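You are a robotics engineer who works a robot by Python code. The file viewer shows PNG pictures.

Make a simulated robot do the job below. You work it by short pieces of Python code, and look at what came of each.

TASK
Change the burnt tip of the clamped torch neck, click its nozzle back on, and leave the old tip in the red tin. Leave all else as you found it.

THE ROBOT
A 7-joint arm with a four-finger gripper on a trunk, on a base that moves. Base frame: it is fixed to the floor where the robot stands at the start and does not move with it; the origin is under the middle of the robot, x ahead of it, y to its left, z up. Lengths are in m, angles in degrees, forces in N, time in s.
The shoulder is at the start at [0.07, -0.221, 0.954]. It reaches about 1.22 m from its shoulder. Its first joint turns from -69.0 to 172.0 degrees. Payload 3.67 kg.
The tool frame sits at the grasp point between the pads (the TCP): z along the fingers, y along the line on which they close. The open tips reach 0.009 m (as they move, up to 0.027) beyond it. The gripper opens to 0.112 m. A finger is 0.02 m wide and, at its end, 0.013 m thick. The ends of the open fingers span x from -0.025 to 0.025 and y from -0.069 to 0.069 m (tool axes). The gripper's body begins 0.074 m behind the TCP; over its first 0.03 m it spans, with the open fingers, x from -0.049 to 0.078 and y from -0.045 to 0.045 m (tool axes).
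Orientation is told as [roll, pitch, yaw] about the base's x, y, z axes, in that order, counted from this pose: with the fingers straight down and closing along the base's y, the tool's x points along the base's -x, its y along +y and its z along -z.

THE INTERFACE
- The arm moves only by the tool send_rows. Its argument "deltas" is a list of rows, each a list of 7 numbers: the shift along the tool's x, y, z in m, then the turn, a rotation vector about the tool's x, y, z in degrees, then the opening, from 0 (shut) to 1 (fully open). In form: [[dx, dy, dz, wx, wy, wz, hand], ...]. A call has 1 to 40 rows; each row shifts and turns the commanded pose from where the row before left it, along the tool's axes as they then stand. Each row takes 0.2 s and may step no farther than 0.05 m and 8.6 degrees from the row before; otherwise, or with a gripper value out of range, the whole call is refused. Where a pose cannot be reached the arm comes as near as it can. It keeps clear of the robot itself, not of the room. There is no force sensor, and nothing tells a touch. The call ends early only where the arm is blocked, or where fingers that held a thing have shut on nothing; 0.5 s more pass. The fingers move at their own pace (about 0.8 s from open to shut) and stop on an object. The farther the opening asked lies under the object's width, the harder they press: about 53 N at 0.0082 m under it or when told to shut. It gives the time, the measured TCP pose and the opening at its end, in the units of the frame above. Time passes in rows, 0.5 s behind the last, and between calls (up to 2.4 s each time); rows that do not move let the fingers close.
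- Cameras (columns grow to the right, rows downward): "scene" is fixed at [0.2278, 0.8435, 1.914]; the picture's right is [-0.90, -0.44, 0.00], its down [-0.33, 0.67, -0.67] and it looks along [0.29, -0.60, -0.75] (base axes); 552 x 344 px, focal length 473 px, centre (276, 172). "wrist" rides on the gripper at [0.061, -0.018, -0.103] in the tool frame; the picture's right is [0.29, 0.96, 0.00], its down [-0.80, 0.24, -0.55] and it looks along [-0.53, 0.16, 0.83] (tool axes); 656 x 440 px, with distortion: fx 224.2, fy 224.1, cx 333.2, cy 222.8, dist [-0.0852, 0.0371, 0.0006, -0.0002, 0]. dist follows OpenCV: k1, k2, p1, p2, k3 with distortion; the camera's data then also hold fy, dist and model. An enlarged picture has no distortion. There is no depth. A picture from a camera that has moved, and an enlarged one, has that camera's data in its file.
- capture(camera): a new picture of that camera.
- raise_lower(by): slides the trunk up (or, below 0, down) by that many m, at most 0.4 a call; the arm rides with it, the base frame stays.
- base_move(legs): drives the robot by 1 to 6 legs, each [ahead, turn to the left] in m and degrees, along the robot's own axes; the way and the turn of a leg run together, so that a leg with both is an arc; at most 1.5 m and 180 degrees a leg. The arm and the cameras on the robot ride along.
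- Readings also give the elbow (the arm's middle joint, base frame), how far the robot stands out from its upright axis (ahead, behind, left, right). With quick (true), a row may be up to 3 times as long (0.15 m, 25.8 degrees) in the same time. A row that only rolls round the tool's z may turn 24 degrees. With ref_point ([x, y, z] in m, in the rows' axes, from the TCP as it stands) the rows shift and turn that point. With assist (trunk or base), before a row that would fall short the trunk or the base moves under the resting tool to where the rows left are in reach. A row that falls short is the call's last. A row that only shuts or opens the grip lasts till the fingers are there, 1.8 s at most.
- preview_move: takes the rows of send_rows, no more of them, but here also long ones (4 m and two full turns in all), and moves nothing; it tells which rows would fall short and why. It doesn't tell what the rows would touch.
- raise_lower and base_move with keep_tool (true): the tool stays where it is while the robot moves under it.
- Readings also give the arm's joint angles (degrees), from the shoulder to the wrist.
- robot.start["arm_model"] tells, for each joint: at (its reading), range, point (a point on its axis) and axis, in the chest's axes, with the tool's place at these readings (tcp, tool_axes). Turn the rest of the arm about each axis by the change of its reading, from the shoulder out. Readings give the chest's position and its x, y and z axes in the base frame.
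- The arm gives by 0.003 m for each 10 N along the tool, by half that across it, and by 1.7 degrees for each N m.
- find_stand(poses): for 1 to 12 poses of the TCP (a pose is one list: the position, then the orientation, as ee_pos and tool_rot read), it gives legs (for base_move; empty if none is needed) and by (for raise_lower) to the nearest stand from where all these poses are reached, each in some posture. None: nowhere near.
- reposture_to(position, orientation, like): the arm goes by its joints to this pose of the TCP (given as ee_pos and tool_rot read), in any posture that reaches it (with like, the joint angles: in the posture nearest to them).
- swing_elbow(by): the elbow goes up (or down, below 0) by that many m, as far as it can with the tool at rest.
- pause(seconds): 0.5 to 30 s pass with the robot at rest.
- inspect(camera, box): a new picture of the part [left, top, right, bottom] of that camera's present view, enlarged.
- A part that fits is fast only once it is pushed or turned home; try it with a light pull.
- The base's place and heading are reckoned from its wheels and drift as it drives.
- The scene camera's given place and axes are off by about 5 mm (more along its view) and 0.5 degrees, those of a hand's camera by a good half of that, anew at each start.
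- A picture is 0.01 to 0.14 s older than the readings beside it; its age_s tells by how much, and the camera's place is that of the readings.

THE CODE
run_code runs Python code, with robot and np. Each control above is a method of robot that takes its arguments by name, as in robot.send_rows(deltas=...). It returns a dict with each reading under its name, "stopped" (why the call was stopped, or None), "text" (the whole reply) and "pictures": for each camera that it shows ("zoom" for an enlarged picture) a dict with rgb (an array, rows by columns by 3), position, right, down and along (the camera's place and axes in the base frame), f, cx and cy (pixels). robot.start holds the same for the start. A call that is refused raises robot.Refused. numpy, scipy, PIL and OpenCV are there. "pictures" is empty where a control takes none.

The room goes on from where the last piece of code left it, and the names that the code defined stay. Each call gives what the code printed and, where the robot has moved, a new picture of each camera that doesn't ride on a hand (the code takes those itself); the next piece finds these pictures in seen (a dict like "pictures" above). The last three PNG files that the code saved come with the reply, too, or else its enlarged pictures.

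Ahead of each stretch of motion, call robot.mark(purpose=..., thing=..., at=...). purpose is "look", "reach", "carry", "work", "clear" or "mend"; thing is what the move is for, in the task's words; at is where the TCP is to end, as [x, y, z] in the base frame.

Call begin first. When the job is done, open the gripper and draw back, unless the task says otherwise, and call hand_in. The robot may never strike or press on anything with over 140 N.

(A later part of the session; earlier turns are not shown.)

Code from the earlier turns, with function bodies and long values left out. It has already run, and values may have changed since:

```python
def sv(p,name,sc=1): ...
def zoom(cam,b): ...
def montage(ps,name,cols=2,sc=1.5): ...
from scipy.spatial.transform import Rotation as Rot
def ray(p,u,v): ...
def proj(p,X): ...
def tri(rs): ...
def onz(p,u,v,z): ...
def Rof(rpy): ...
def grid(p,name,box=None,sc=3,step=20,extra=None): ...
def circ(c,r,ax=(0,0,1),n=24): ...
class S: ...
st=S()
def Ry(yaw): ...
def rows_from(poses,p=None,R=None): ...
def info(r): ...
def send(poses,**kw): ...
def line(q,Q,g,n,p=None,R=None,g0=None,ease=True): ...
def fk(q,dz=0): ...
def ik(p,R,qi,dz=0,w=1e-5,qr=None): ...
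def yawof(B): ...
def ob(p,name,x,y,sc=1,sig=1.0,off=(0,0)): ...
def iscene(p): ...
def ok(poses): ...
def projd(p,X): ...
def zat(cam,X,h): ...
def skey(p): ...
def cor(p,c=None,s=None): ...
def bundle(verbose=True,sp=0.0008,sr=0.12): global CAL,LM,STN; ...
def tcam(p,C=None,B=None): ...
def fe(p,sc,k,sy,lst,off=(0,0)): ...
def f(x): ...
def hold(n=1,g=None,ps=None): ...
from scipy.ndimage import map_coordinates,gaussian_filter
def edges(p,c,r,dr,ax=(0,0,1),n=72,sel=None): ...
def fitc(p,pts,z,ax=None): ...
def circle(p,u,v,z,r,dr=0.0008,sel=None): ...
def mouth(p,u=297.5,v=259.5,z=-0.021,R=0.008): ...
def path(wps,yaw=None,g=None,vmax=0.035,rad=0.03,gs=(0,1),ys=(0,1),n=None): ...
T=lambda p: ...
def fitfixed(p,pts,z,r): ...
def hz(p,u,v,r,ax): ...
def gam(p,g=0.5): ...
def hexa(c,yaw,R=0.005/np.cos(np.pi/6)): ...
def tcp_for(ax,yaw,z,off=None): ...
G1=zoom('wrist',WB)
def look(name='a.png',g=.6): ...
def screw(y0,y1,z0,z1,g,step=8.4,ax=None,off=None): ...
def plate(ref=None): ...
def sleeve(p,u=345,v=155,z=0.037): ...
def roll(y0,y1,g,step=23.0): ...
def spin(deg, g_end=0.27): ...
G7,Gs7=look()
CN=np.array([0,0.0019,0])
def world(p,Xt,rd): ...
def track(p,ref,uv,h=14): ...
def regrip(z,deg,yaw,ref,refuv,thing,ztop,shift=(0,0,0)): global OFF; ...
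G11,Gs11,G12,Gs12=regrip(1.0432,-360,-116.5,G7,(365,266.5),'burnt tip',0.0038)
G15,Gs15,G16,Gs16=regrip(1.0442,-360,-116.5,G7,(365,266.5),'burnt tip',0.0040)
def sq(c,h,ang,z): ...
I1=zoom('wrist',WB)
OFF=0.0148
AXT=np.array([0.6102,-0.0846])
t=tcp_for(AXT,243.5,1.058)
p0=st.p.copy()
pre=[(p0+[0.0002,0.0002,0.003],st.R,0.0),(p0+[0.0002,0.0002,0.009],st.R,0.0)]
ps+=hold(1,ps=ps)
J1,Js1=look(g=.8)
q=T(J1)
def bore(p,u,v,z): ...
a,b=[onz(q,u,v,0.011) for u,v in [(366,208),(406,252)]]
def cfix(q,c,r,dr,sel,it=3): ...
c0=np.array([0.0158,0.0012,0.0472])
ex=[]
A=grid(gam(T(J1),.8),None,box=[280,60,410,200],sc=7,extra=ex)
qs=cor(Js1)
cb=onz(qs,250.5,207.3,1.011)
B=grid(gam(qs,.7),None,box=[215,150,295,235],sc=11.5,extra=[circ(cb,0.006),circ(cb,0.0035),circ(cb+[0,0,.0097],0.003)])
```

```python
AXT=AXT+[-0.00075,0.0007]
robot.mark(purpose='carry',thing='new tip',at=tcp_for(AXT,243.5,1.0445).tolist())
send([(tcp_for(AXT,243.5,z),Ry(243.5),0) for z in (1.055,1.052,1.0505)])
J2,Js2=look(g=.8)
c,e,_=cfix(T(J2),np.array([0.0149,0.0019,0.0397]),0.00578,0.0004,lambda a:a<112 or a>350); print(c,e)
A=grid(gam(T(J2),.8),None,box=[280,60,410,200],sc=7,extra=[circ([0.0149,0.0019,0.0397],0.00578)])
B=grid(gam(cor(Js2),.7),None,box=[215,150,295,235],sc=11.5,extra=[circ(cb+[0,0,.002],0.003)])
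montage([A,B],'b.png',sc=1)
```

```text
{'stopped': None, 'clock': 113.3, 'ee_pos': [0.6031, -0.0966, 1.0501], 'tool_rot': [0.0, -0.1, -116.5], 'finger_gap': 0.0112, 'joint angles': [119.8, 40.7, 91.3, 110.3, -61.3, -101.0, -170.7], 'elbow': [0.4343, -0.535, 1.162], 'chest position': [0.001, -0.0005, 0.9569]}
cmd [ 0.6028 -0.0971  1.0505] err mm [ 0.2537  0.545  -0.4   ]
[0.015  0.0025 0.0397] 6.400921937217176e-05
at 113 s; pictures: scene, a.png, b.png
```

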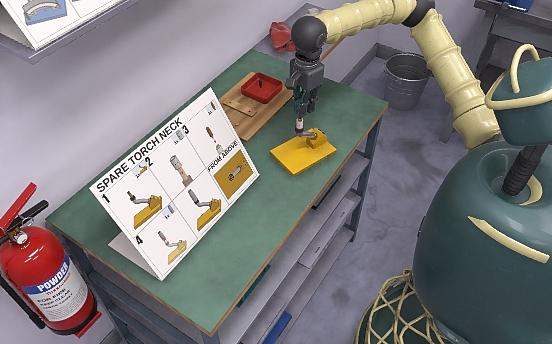

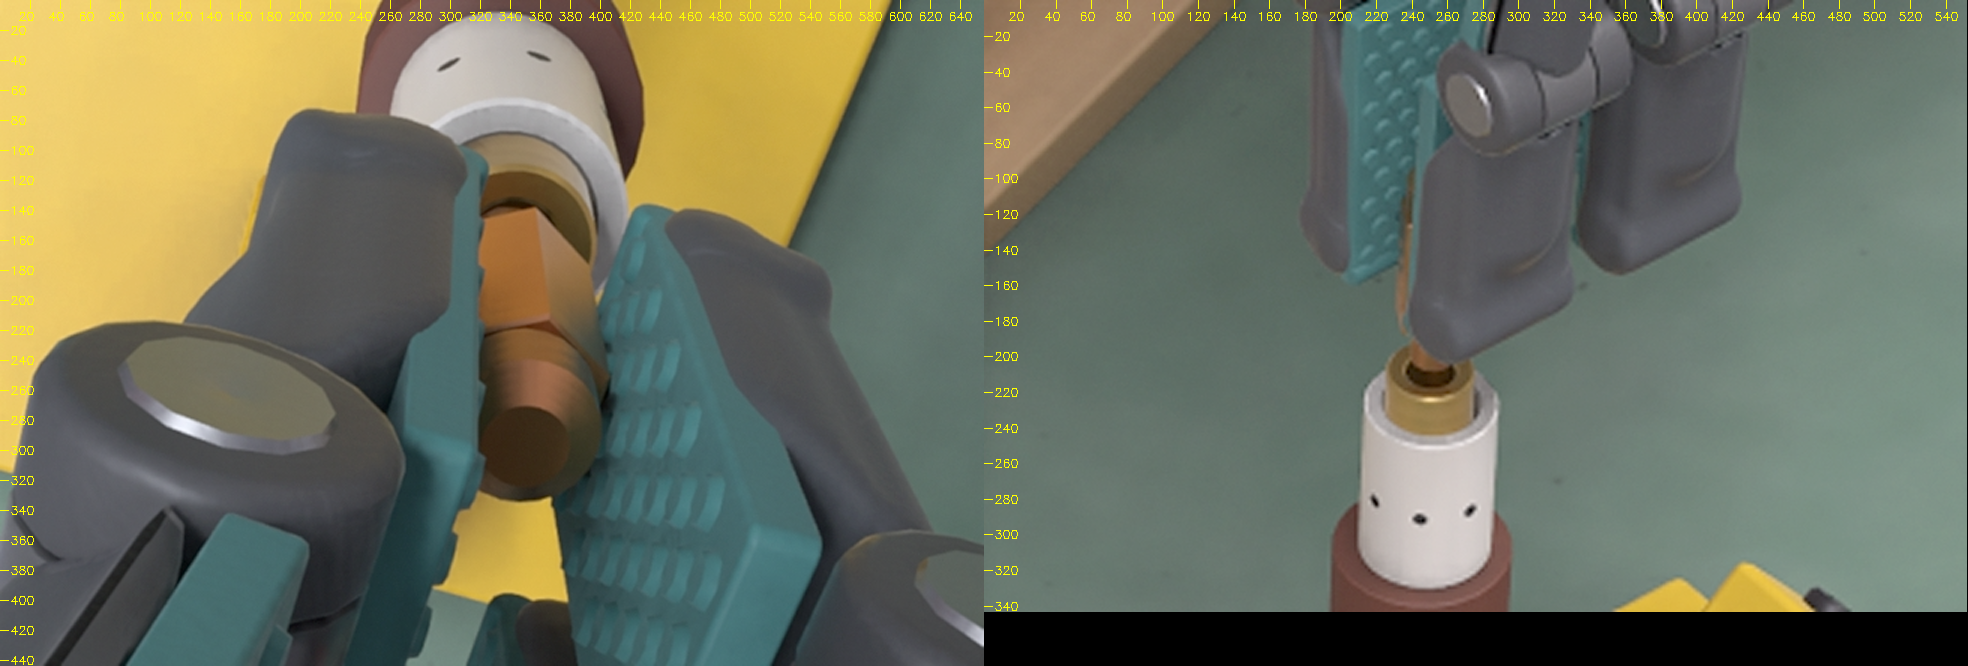

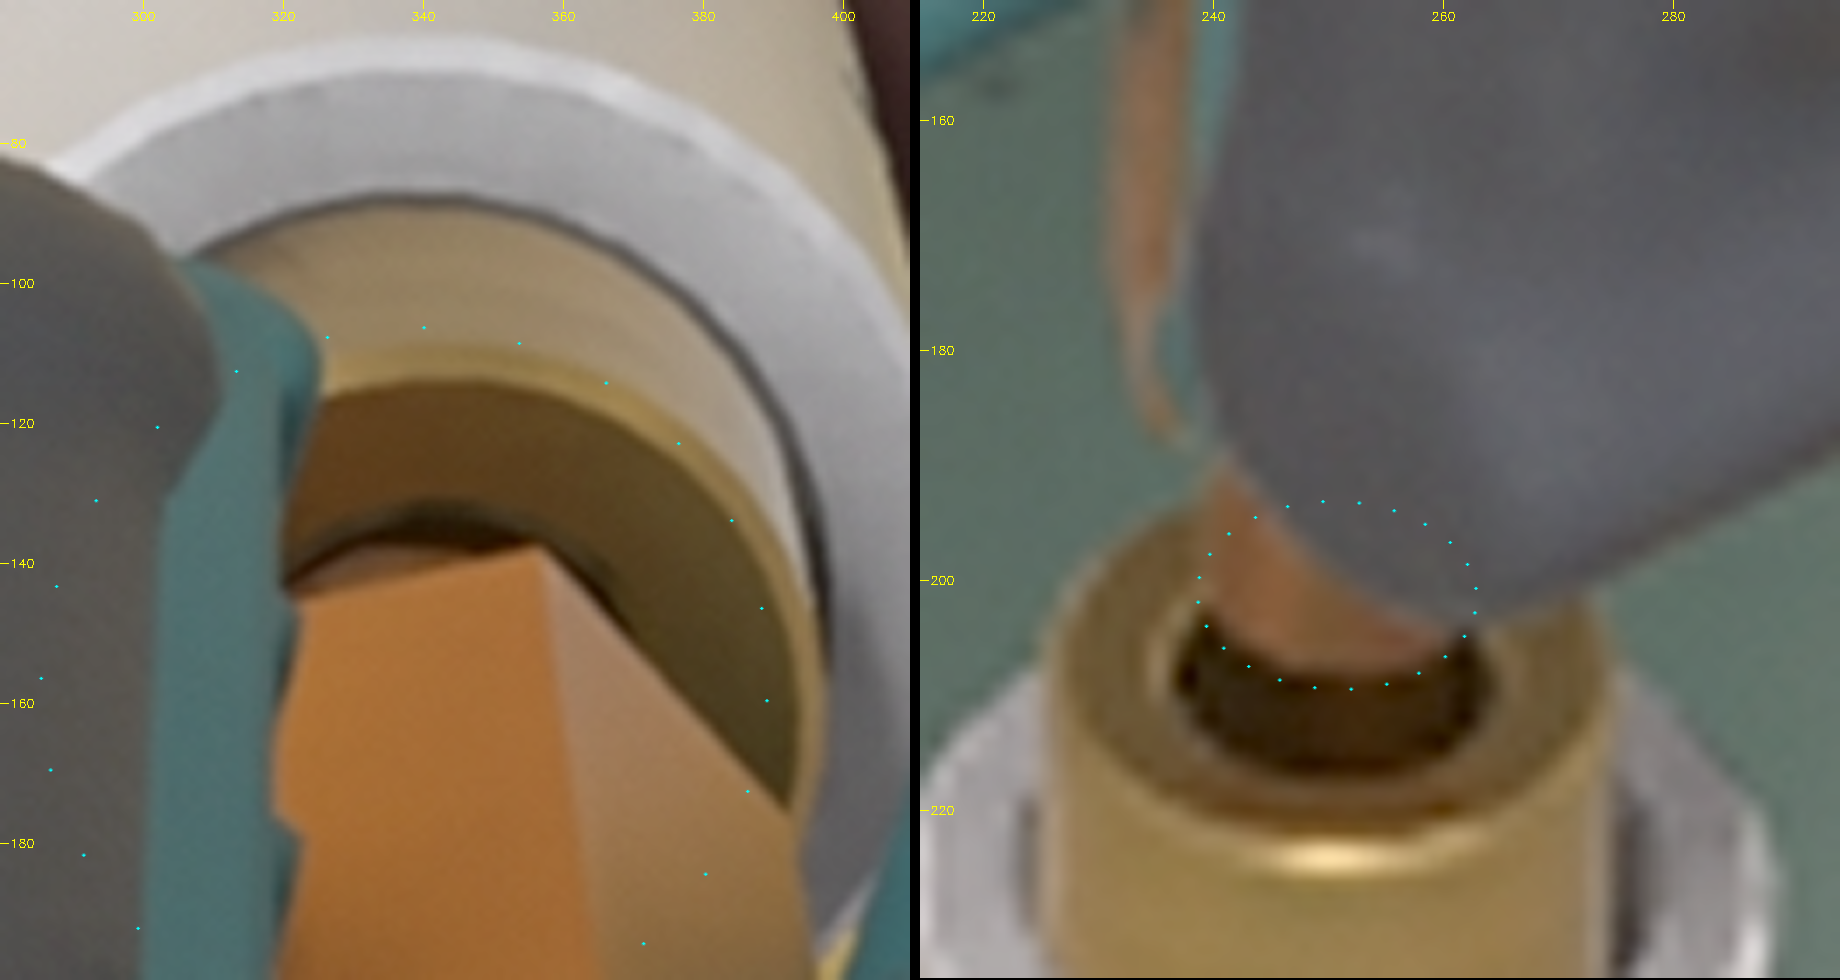

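```python
AXT=AXT+[0.0003,-0.0007]
robot.mark(purpose='carry',thing='new tip',at=tcp_for(AXT,243.5,1.044).tolist())
send([(tcp_for(AXT,243.5,z),Ry(243.5),0) for z in (1.0500,1.0488,1.0472,1.0456,1.0440)])
J3,Js3=look(g=.8)
A=grid(gam(T(J3),.8),None,box=[280,60,410,200],sc=7,extra=[circ([0.0149,0.0019,0.0345],0.00578)])
B=grid(gam(cor(Js3),.7),None,box=[215,150,295,235],sc=11.5)
montage([A,B],'b.png',sc=1); print(AXT)
```

```text
{'stopped': None, 'clock': 114.5, 'ee_pos': [0.6034, -0.0974, 1.0452], 'tool_rot': [0.0, -0.1, -116.5], 'finger_gap': 0.0112, 'joint angles': [119.5, 40.9, 91.0, 110.6, -61.6, -100.6, -170.8], 'elbow': [0.4298, -0.5378, 1.1579], 'chest position': [0.001, -0.0005, 0.9569]}
cmd [ 0.6031 -0.0978  1.044 ] err mm [0.2537 0.445  1.2   ]
[ 0.6097 -0.0846]
at 115 s; pictures: scene, a.png, b.png
```

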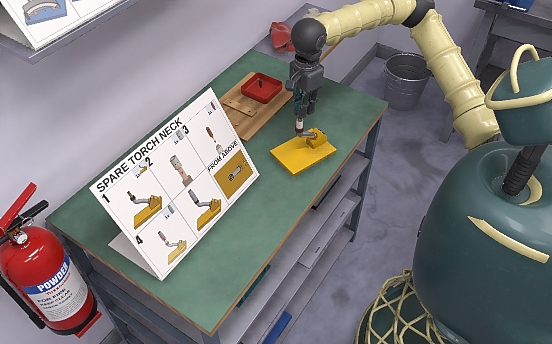

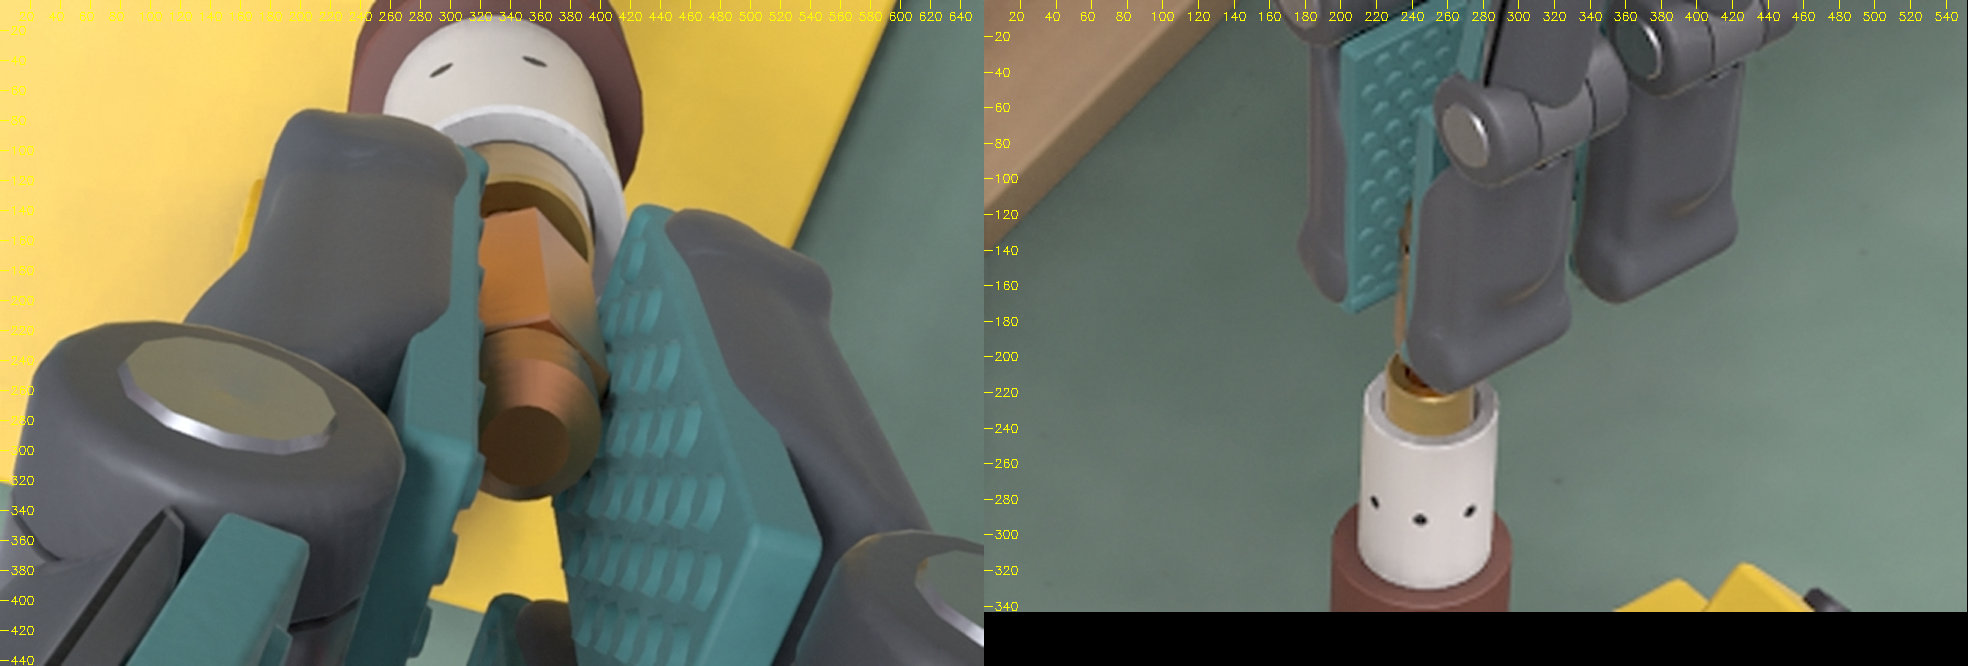

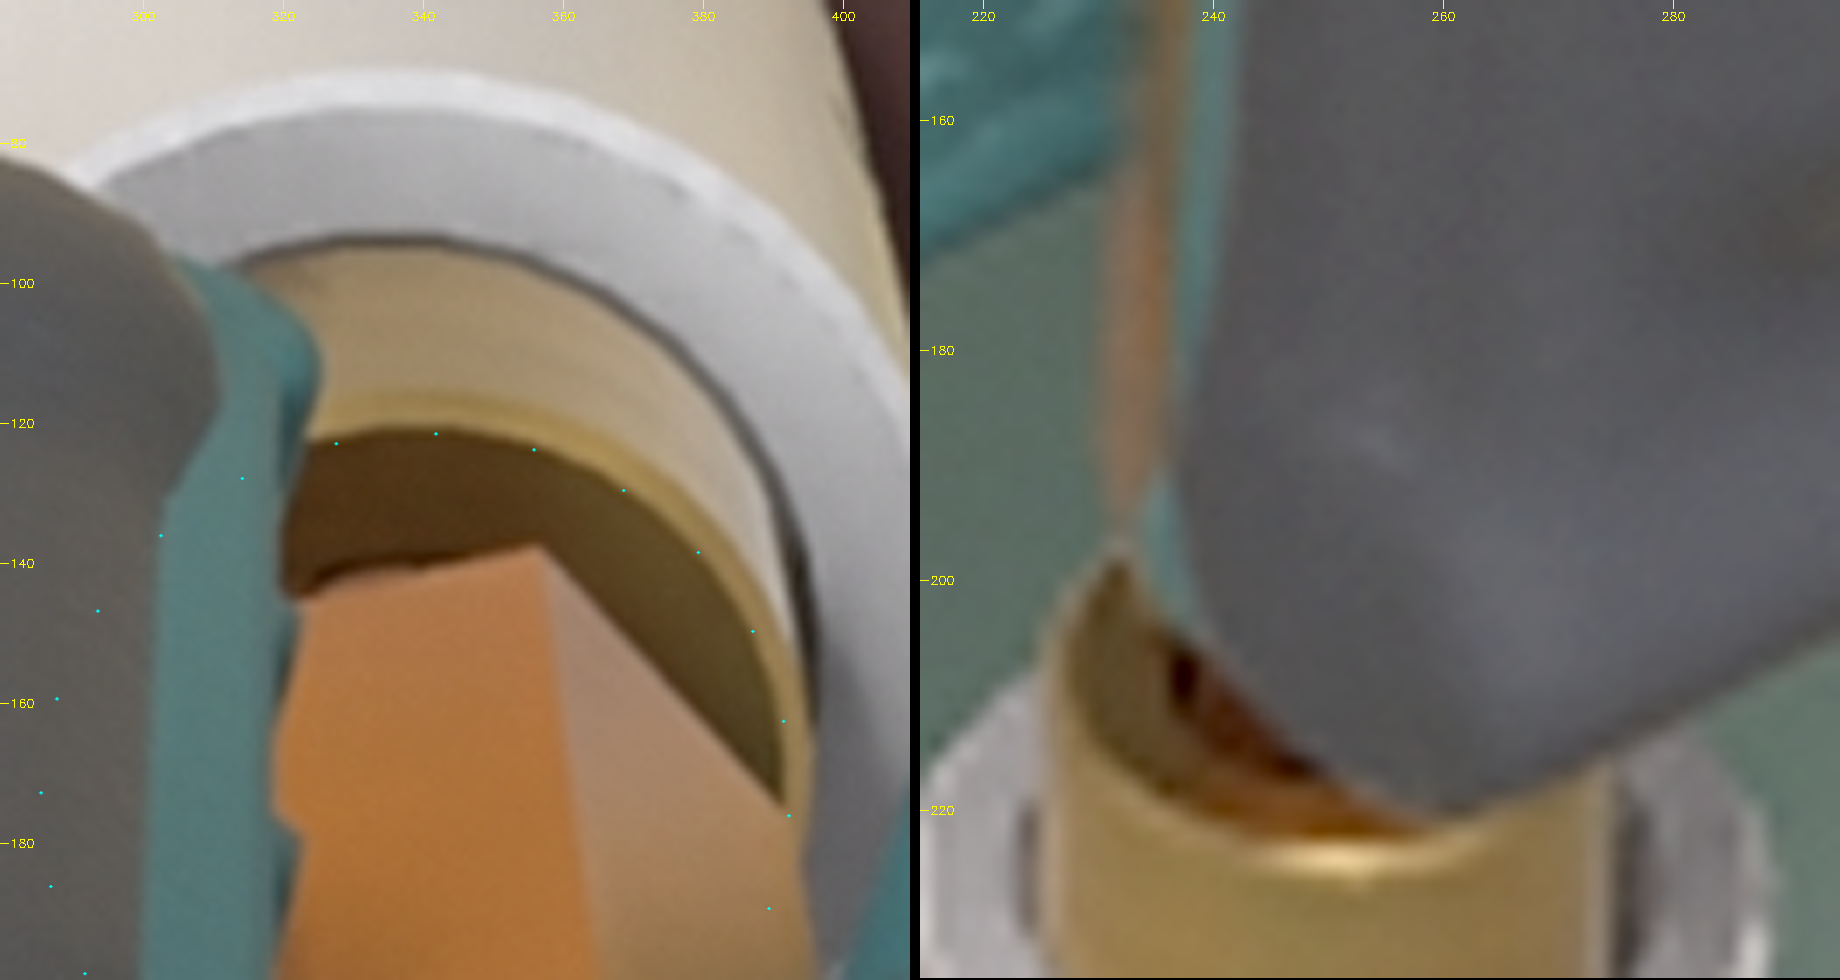

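```python
AXT=np.array([0.6099,-0.0845])
def stroke(y0,y1,z0,z1,thing='new tip'):
    ps=screw(y0,y1,z0,z1,0); robot.mark(purpose='work',thing=thing,at=ps[-1][0].tolist())
    parts=[ps] if len(ps)<=40 else [ps[:len(ps)//2],ps[len(ps)//2:]]
    for p in parts:
        ok(p); r=send(p)
        if r['stopped']: raise RuntimeError(r['text'])
zt9=zoom('scene',[265,95,345,180])
stroke(243.5,-116.5,1.0438,1.0426)
J4,Js4=look(g=.8); zt10=plate(zt9)
montage([grid(gam(g,.8),None,box=[280,60,410,270],sc=3.6) for g in (J3,J4)]+[grid(gam(g,.6),None,box=[190,90,320,300],sc=3.6) for g in (Js3,Js4)],'b.png',cols=4,sc=1)
```

```text
{'stopped': None, 'clock': 119.1, 'ee_pos': [0.6157, -0.0717, 1.0442], 'tool_rot': [0.2, 0.0, 67.5], 'finger_gap': 0.0112, 'joint angles': [142.0, 33.1, 61.7, 108.0, -48.5, -83.0, -6.2], 'elbow': [0.36, -0.4764, 1.2984], 'chest position': [-0.0007, -0.0004, 0.9533]}
cmd [ 0.6155 -0.0708  1.0432] err mm [ 0.1807 -0.8917  0.986 ]
{'stopped': None, 'clock': 123.8, 'ee_pos': [0.6041, -0.0978, 1.044], 'tool_rot': [-0.1, 0.2, -116.7], 'finger_gap': 0.0112, 'joint angles': [169.2, 8.0, 21.1, 110.6, -12.7, -62.5, 142.3], 'elbow': [0.1982, -0.2791, 1.4545], 'chest position': [-0.0002, -0.0006, 0.9532]}
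cmd [ 0.6033 -0.0977  1.0426] err mm [ 0.8037 -0.055   1.4   ]
at 124 s; pictures: scene, a.png, p.png, b.png
```

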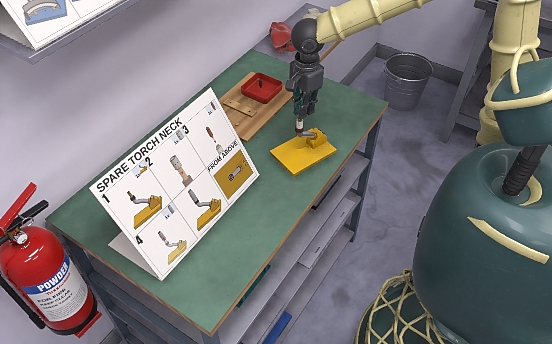

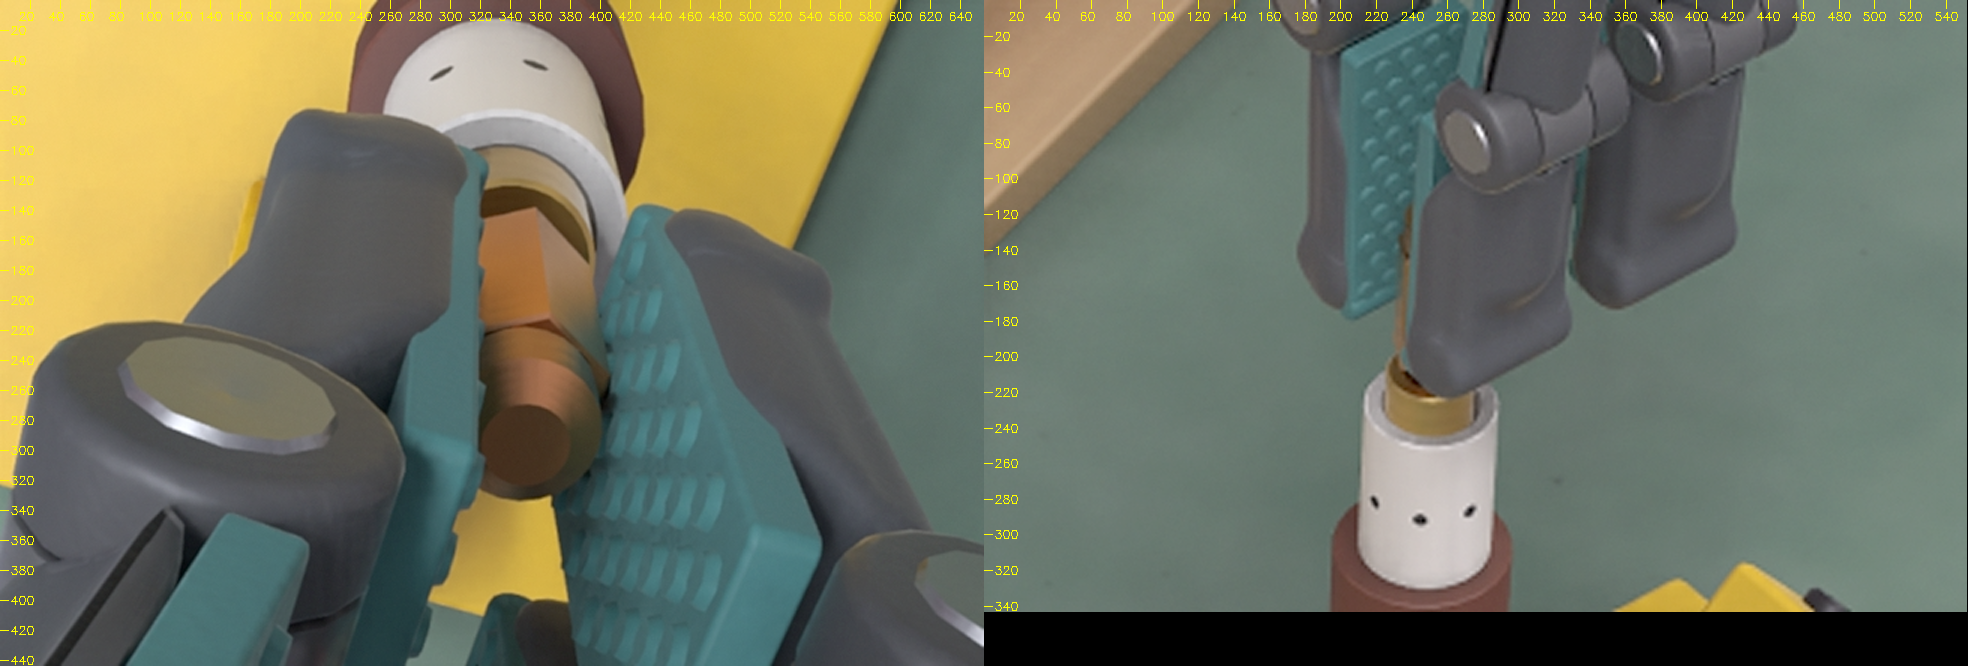

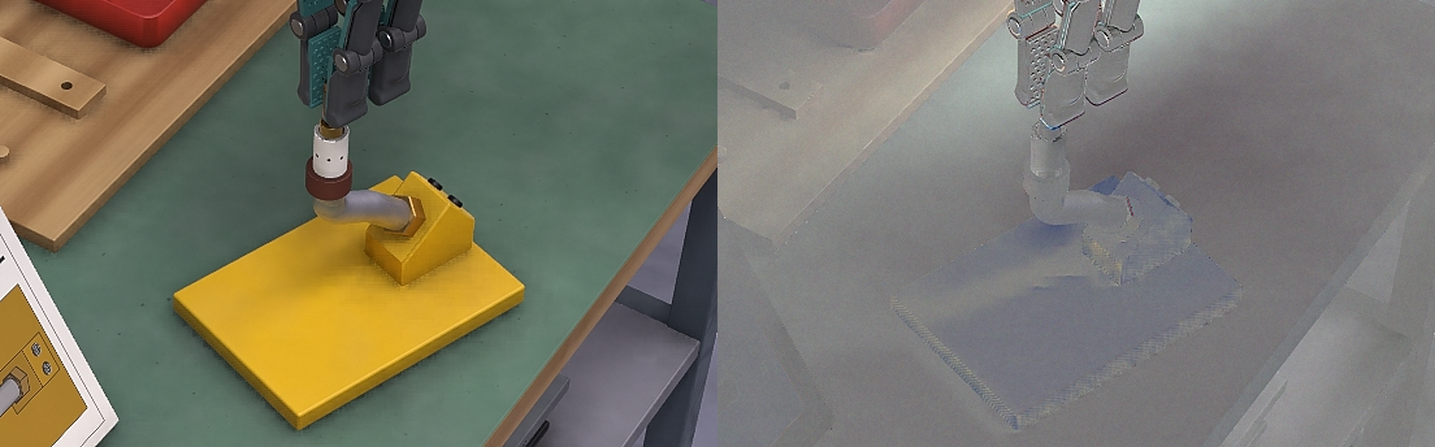

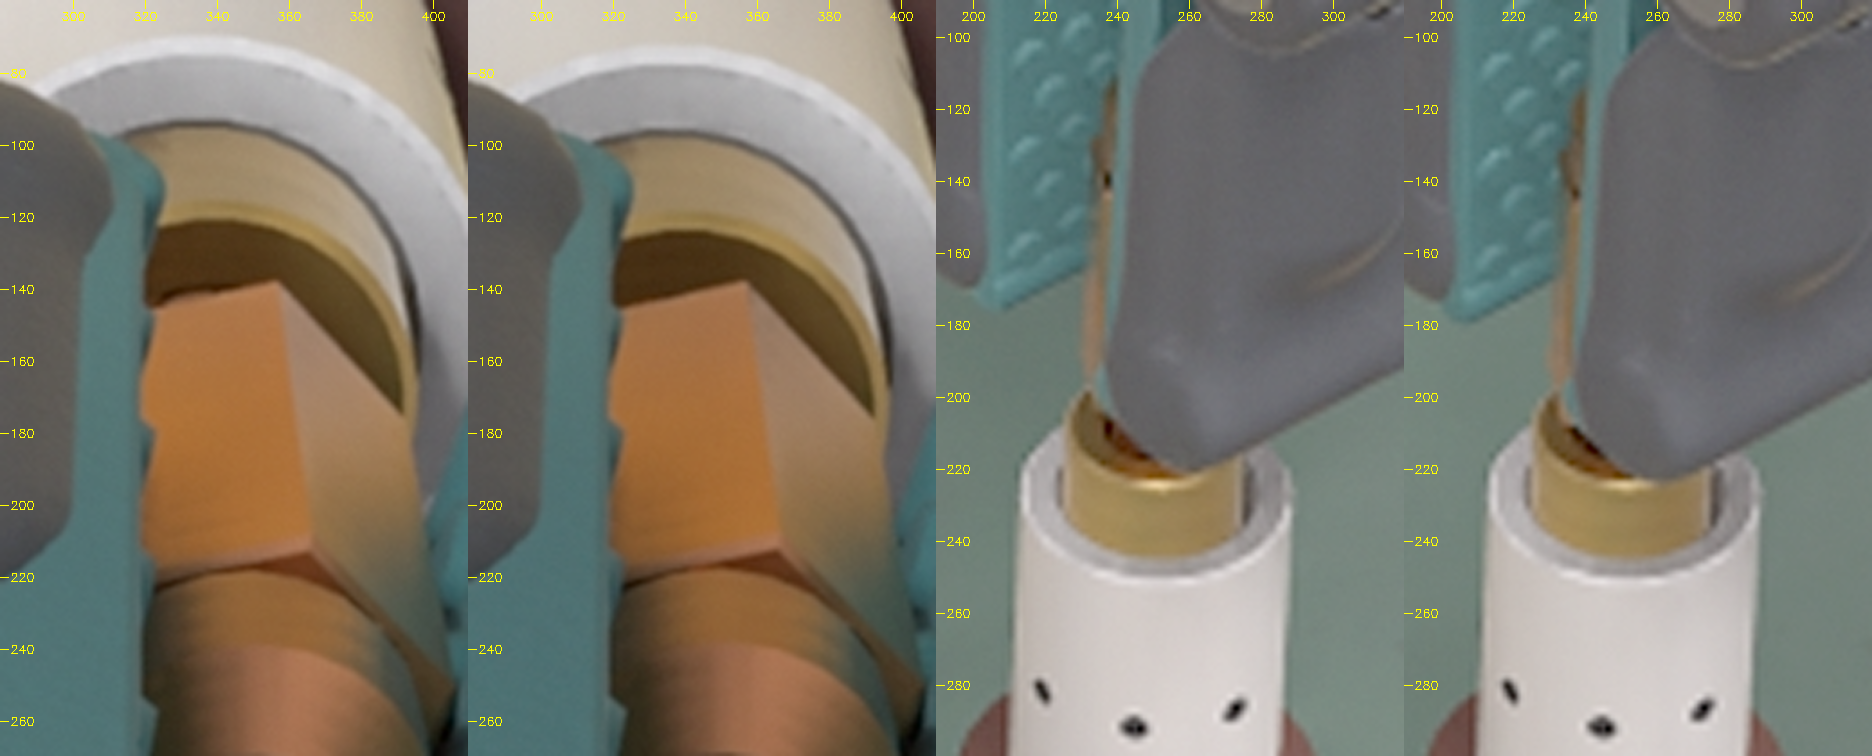

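```python
def findtop(p,z):
    q=T(gam(p,.6)); im=gaussian_filter(q['rgb'].astype(float),(1,1,0)); gy,gx=np.gradient(im,axis=(0,1))
    c=onz(q,352,288,z); ring=proj(q,circ(c,0.00262,n=48))-[352,288]; nrm=ring/np.linalg.norm(ring,axis=1)[:,None]
    U,V=np.meshgrid(np.arange(325,380),np.arange(250,325)); S=np.zeros(U.shape)
    for d,n in zip(ring,nrm):
        uu=np.round(U+d[0]).astype(int); vv=np.round(V+d[1]).astype(int); S+=np.sqrt(np.minimum(np.linalg.norm(gx[vv,uu]*n[0]+gy[vv,uu]*n[1],axis=-1),12))
    j=np.unravel_index(S.argmax(),S.shape); c,r,e,_=circle(q,U[j],V[j],z,0.00262,dr=0.0003,sel=lambda a:a<140 or a>220); return c,r,e
print(findtop(J4,0.0035),findtop(I1,0.004),findtop(G7,0.004))
def regrip2(z,deg,yaw,zrel):
    global OFF
    OFF=0.015
    t=tcp_for(AXT,yaw,z)
    robot.mark(purpose='reach',thing='new tip',at=t.tolist())
    p1=st.p.copy(); p1[2]=zrel
    pre=rows_from([(p1,st.R,0.0),(p1,st.R,0.3),(t,st.R,0.55)])
    n=int(np.ceil(abs(deg)/24))+1; w=np.ones(n); w[0]=w[-1]=0.5; d=-deg*w/w.sum()*0.99999
    rows=pre+[[0,0,0,0,0,float(a),0.55] for a in d]; rows[-1][6]=0.46; rows+=[[0,0,0,0,0,0,0.22]]
    pv=robot.preview_move(deltas=rows)
    if 'would fall short' in pv: raise RuntimeError(pv['text'])
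    r=robot.send_rows(deltas=rows); st.p=t; st.g=0.22; st.R=st.R@Rot.from_rotvec([0,0,d.sum()],degrees=True).as_matrix(); st.r=r; info(r); print('err mm',(np.array(r['ee_pos'])-st.p)*1e3)
    if r['stopped']: raise RuntimeError(r['text'])
    a,b=look('c.png',g=.8); X,rr,e=findtop(a,0.004); print('open',X,rr,e); st.last=(a,b)
    if abs(rr-0.00262)>0.00015 or abs(X[1]-CN[1])>0.0016 or not 0.012<X[0]<0.0185: raise RuntimeError('check')
    send(hold(1,0.11)+hold(1,0.0))
    a2,b2=look('b.png',g=.8); X2,rr,e=findtop(a2,0.004); print('shut',X2,rr,e)
    OFF=float(X2[0]) if abs(X2[0]-X[0])<0.0012 else float(X[0]); return a,b,a2,b2
K1,Ks1,K2,Ks2=regrip2(1.0442,360,243.5,1.0438)
stroke(243.5,-116.5,1.0440,1.0428)
K3,Ks3=look(g=.8)
montage([grid(gam(g,.6),None,box=[190,90,310,300],sc=4) for g in (Gs15,Ks1,Ks2,Ks3)],'b.png',cols=4,sc=1)
```

```text
(array([0.015 , 0.0018, 0.0035]), np.float64(0.0026217465948084086), np.float64(1.1342694249707758e-05)) (array([0.015 , 0.0016, 0.004 ]), np.float64(0.002632770008072955), np.float64(9.855885367980339e-06)) (array([0.0178, 0.0023, 0.004 ]), np.float64(0.002609511458196932), np.float64(1.0487297899856255e-05))
{'stopped': None, 'clock': 129.0, 'ee_pos': [0.6034, -0.0982, 1.0449], 'tool_rot': [-0.1, 0.1, -116.2], 'finger_gap': 0.0249, 'joint angles': [120.1, 40.8, 90.4, 110.4, -61.3, -100.4, -171.5], 'elbow': [0.4308, -0.5322, 1.1657], 'chest position': [-0.0002, -0.0005, 0.9534]}
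err mm [ 0.193 -0.276  0.7  ]
open [0.0148 0.0015 0.004 ] 0.002594362597161602 8.127784112139935e-06
{'stopped': None, 'clock': 130.0, 'ee_pos': [0.6031, -0.0983, 1.0445], 'tool_rot': [-0.1, 0.1, -116.2], 'finger_gap': 0.0112, 'joint angles': [120.1, 40.8, 90.3, 110.4, -61.3, -100.4, -171.5], 'elbow': [0.4326, -0.5327, 1.1624], 'chest position': [-0.0003, -0.0006, 0.9534]}
cmd [ 0.6032 -0.0979  1.0442] err mm [-0.107 -0.376  0.3  ]
shut [0.0147 0.0017 0.004 ] 0.002594273631117634 9.695758032521404e-06
{'stopped': None, 'clock': 134.6, 'ee_pos': [0.6165, -0.0708, 1.0451], 'tool_rot': [0.3, -0.1, 67.7], 'finger_gap': 0.0112, 'joint angles': [142.3, 33.0, 61.4, 108.1, -48.2, -82.8, -6.6], 'elbow': [0.3617, -0.4769, 1.3021], 'chest position': [-0.0002, -0.0006, 0.9535]}
cmd [ 0.6155 -0.0709  1.0434] err mm [1.019  0.1016 1.686 ]
{'stopped': None, 'clock': 139.3, 'ee_pos': [0.6047, -0.0968, 1.0438], 'tool_rot': [-0.1, 0.2, -116.4], 'finger_gap': 0.0112, 'joint angles': [169.5, 7.1, 20.2, 110.7, -11.3, -62.2, 140.6], 'elbow': [0.197, -0.2735, 1.4593], 'chest position': [0.0001, -0.0002, 0.9548]}
cmd [ 0.6033 -0.0977  1.0428] err mm [1.3587 0.8547 1.    ]
at 139 s; pictures: scene, c.png, a.png, b.png
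```

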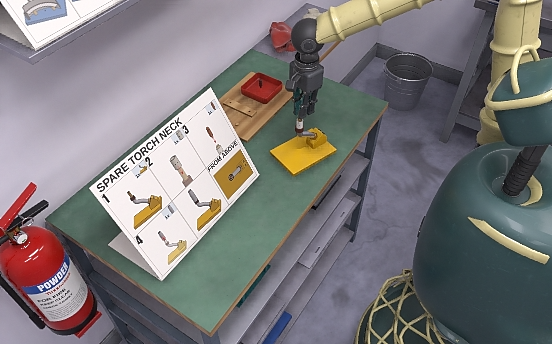

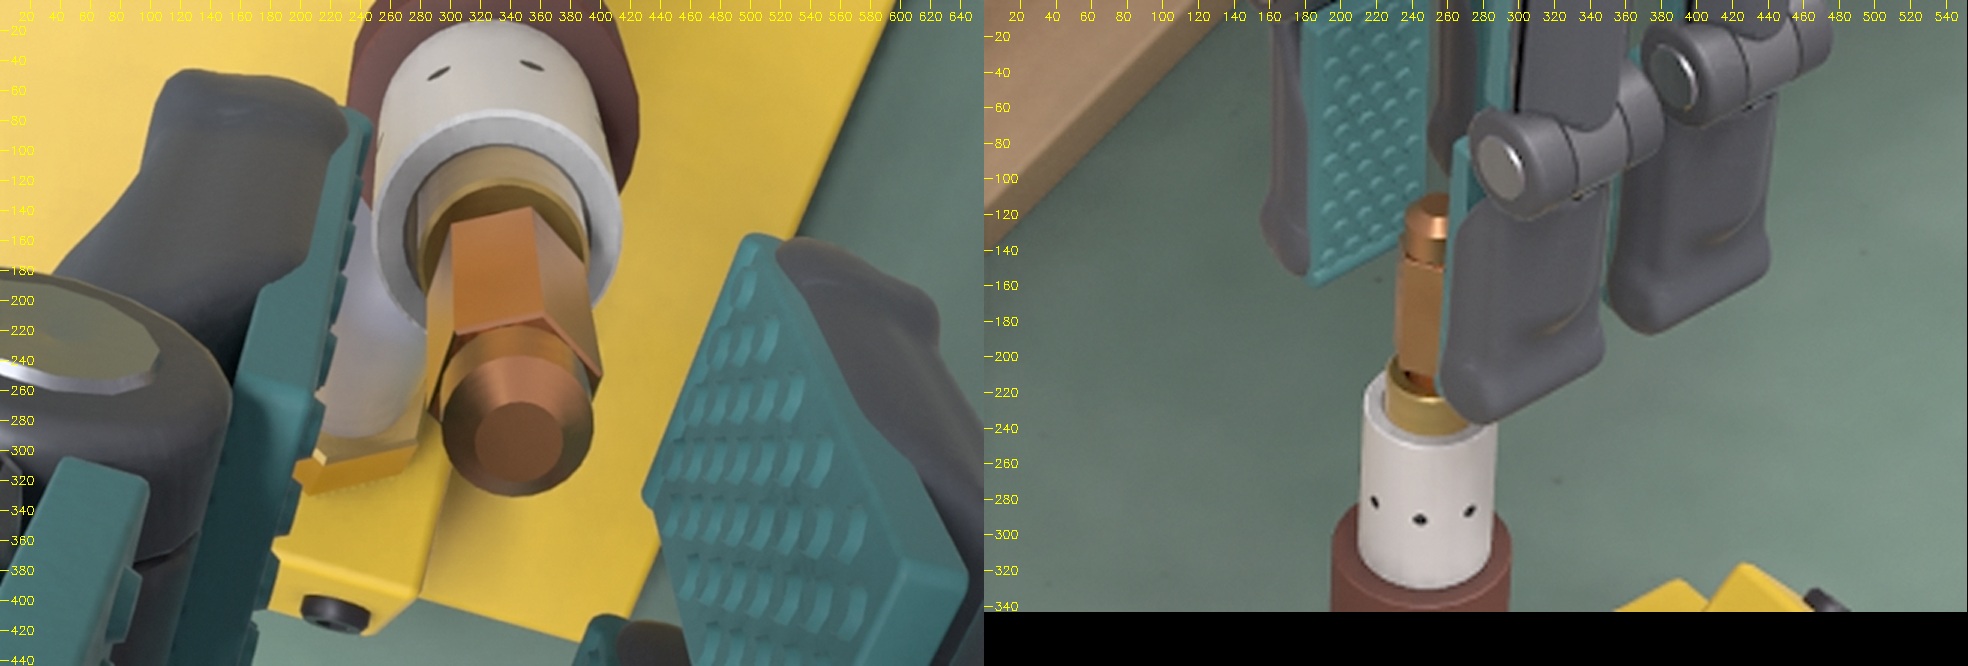

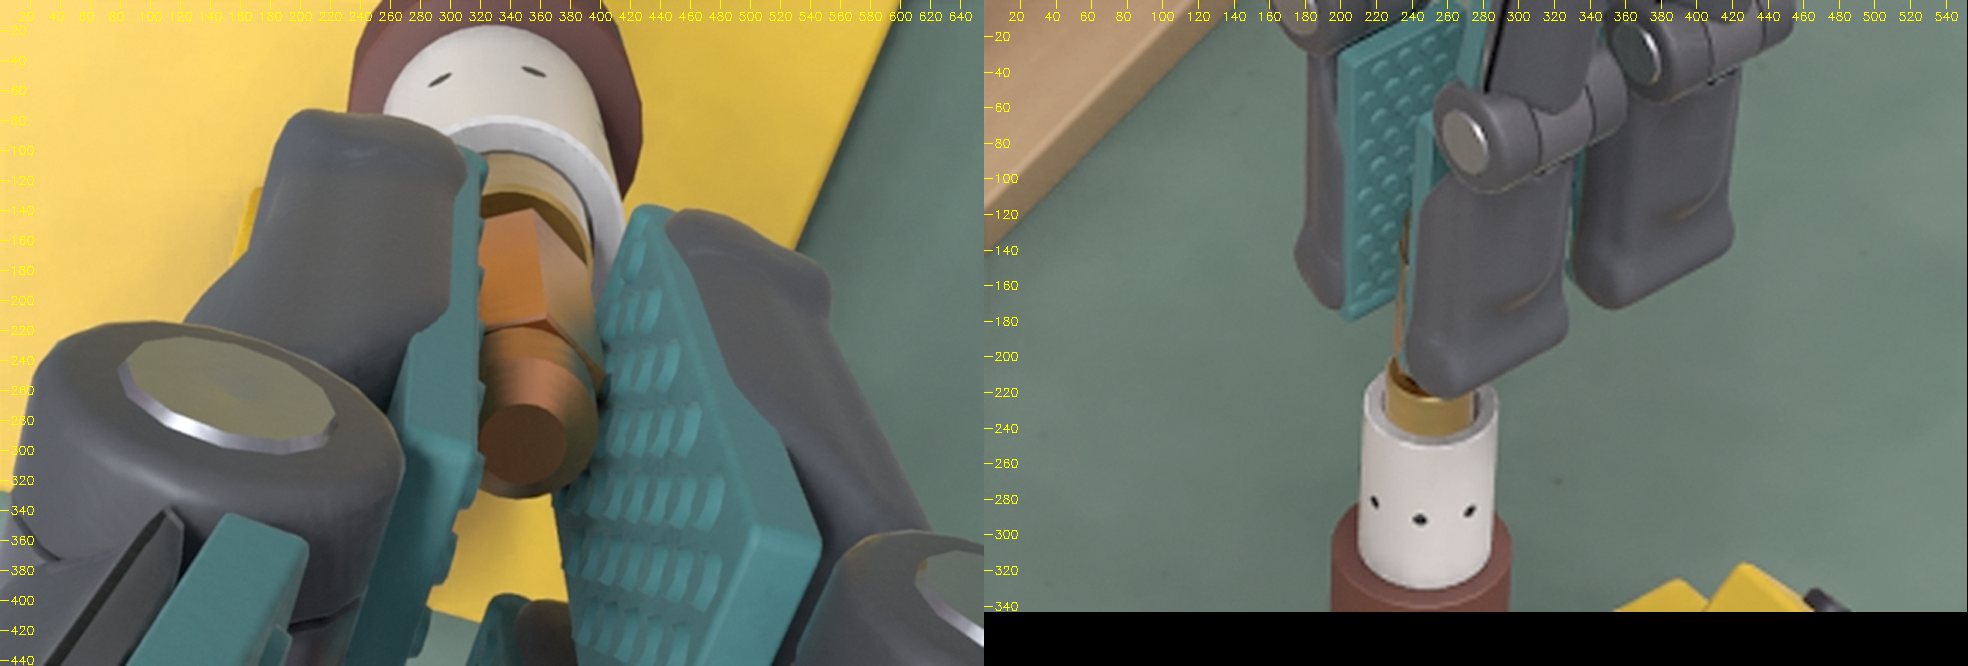

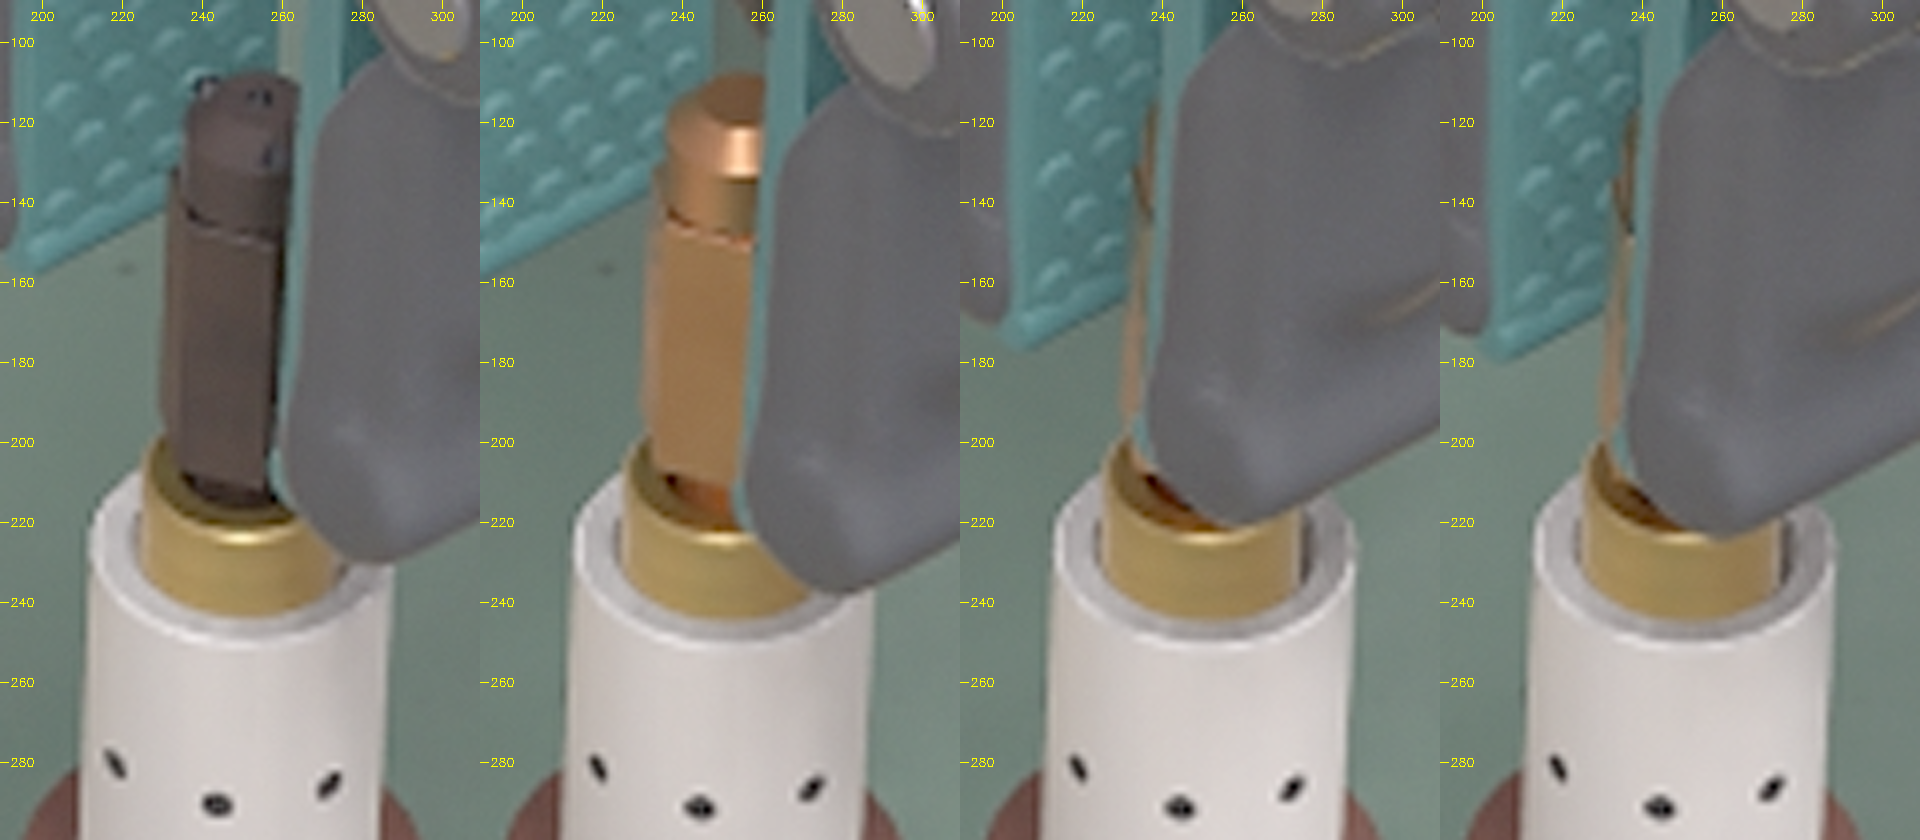

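```python
K4,Ks4,K5,Ks5=regrip2(1.0430,360,243.5,1.0438)
stroke(243.5,-116.5,1.0430,1.0420)
K6,Ks6=look(g=.8)
montage([grid(gam(g,.6),None,box=[190,90,310,300],sc=4) for g in (Gs11,Ks4,Ks5,Ks6)],'b.png',cols=4,sc=1)
```

```text
{'stopped': None, 'clock': 144.4, 'ee_pos': [0.6047, -0.0974, 1.0458], 'tool_rot': [0.0, -0.1, -116.2], 'finger_gap': 0.0246, 'joint angles': [120.5, 40.8, 89.9, 110.3, -61.1, -100.2, -171.6], 'elbow': [0.43, -0.5346, 1.1671], 'chest position': [0.0008, -0.0004, 0.954]}
err mm [1.493 0.524 2.8  ]
open [0.0156 0.0009 0.004 ] 0.002558468934514374 1.0035215104248901e-05
{'stopped': None, 'clock': 145.4, 'ee_pos': [0.6045, -0.0969, 1.0455], 'tool_rot': [-0.1, 0.0, -116.1], 'finger_gap': 0.0112, 'joint angles': [120.4, 40.8, 89.9, 110.4, -61.0, -100.1, -171.6], 'elbow': [0.43, -0.5346, 1.1671], 'chest position': [0.0008, -0.0003, 0.954]}
cmd [ 0.6032 -0.0979  1.043 ] err mm [1.293 1.024 2.5  ]
shut [0.0151 0.0015 0.004 ] 0.002560262719294318 1.1074138766417434e-05
{'stopped': None, 'clock': 150.2, 'ee_pos': [0.6151, -0.0716, 1.045], 'tool_rot': [0.2, 0.1, 67.8], 'finger_gap': 0.0112, 'joint angles': [143.2, 32.5, 60.2, 108.1, -47.6, -82.2, -7.3], 'elbow': [0.358, -0.4731, 1.3075], 'chest position': [0.0007, -0.0006, 0.9541]}
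cmd [ 0.6156 -0.0705  1.0425] err mm [-0.5271 -1.0545  2.4884]
{'stopped': None, 'clock': 155.0, 'ee_pos': [0.6038, -0.0976, 1.0454], 'tool_rot': [0.1, 0.3, -116.3], 'finger_gap': 0.0112, 'joint angles': [169.7, 6.9, 20.1, 110.6, -11.2, -62.1, 140.4], 'elbow': [0.195, -0.2716, 1.4573], 'chest position': [0.0012, -0.0006, 0.9536]}
cmd [ 0.6032 -0.098   1.042 ] err mm [0.6304 0.3992 3.4   ]
at 155 s; pictures: scene, c.png, a.png, b.png
```

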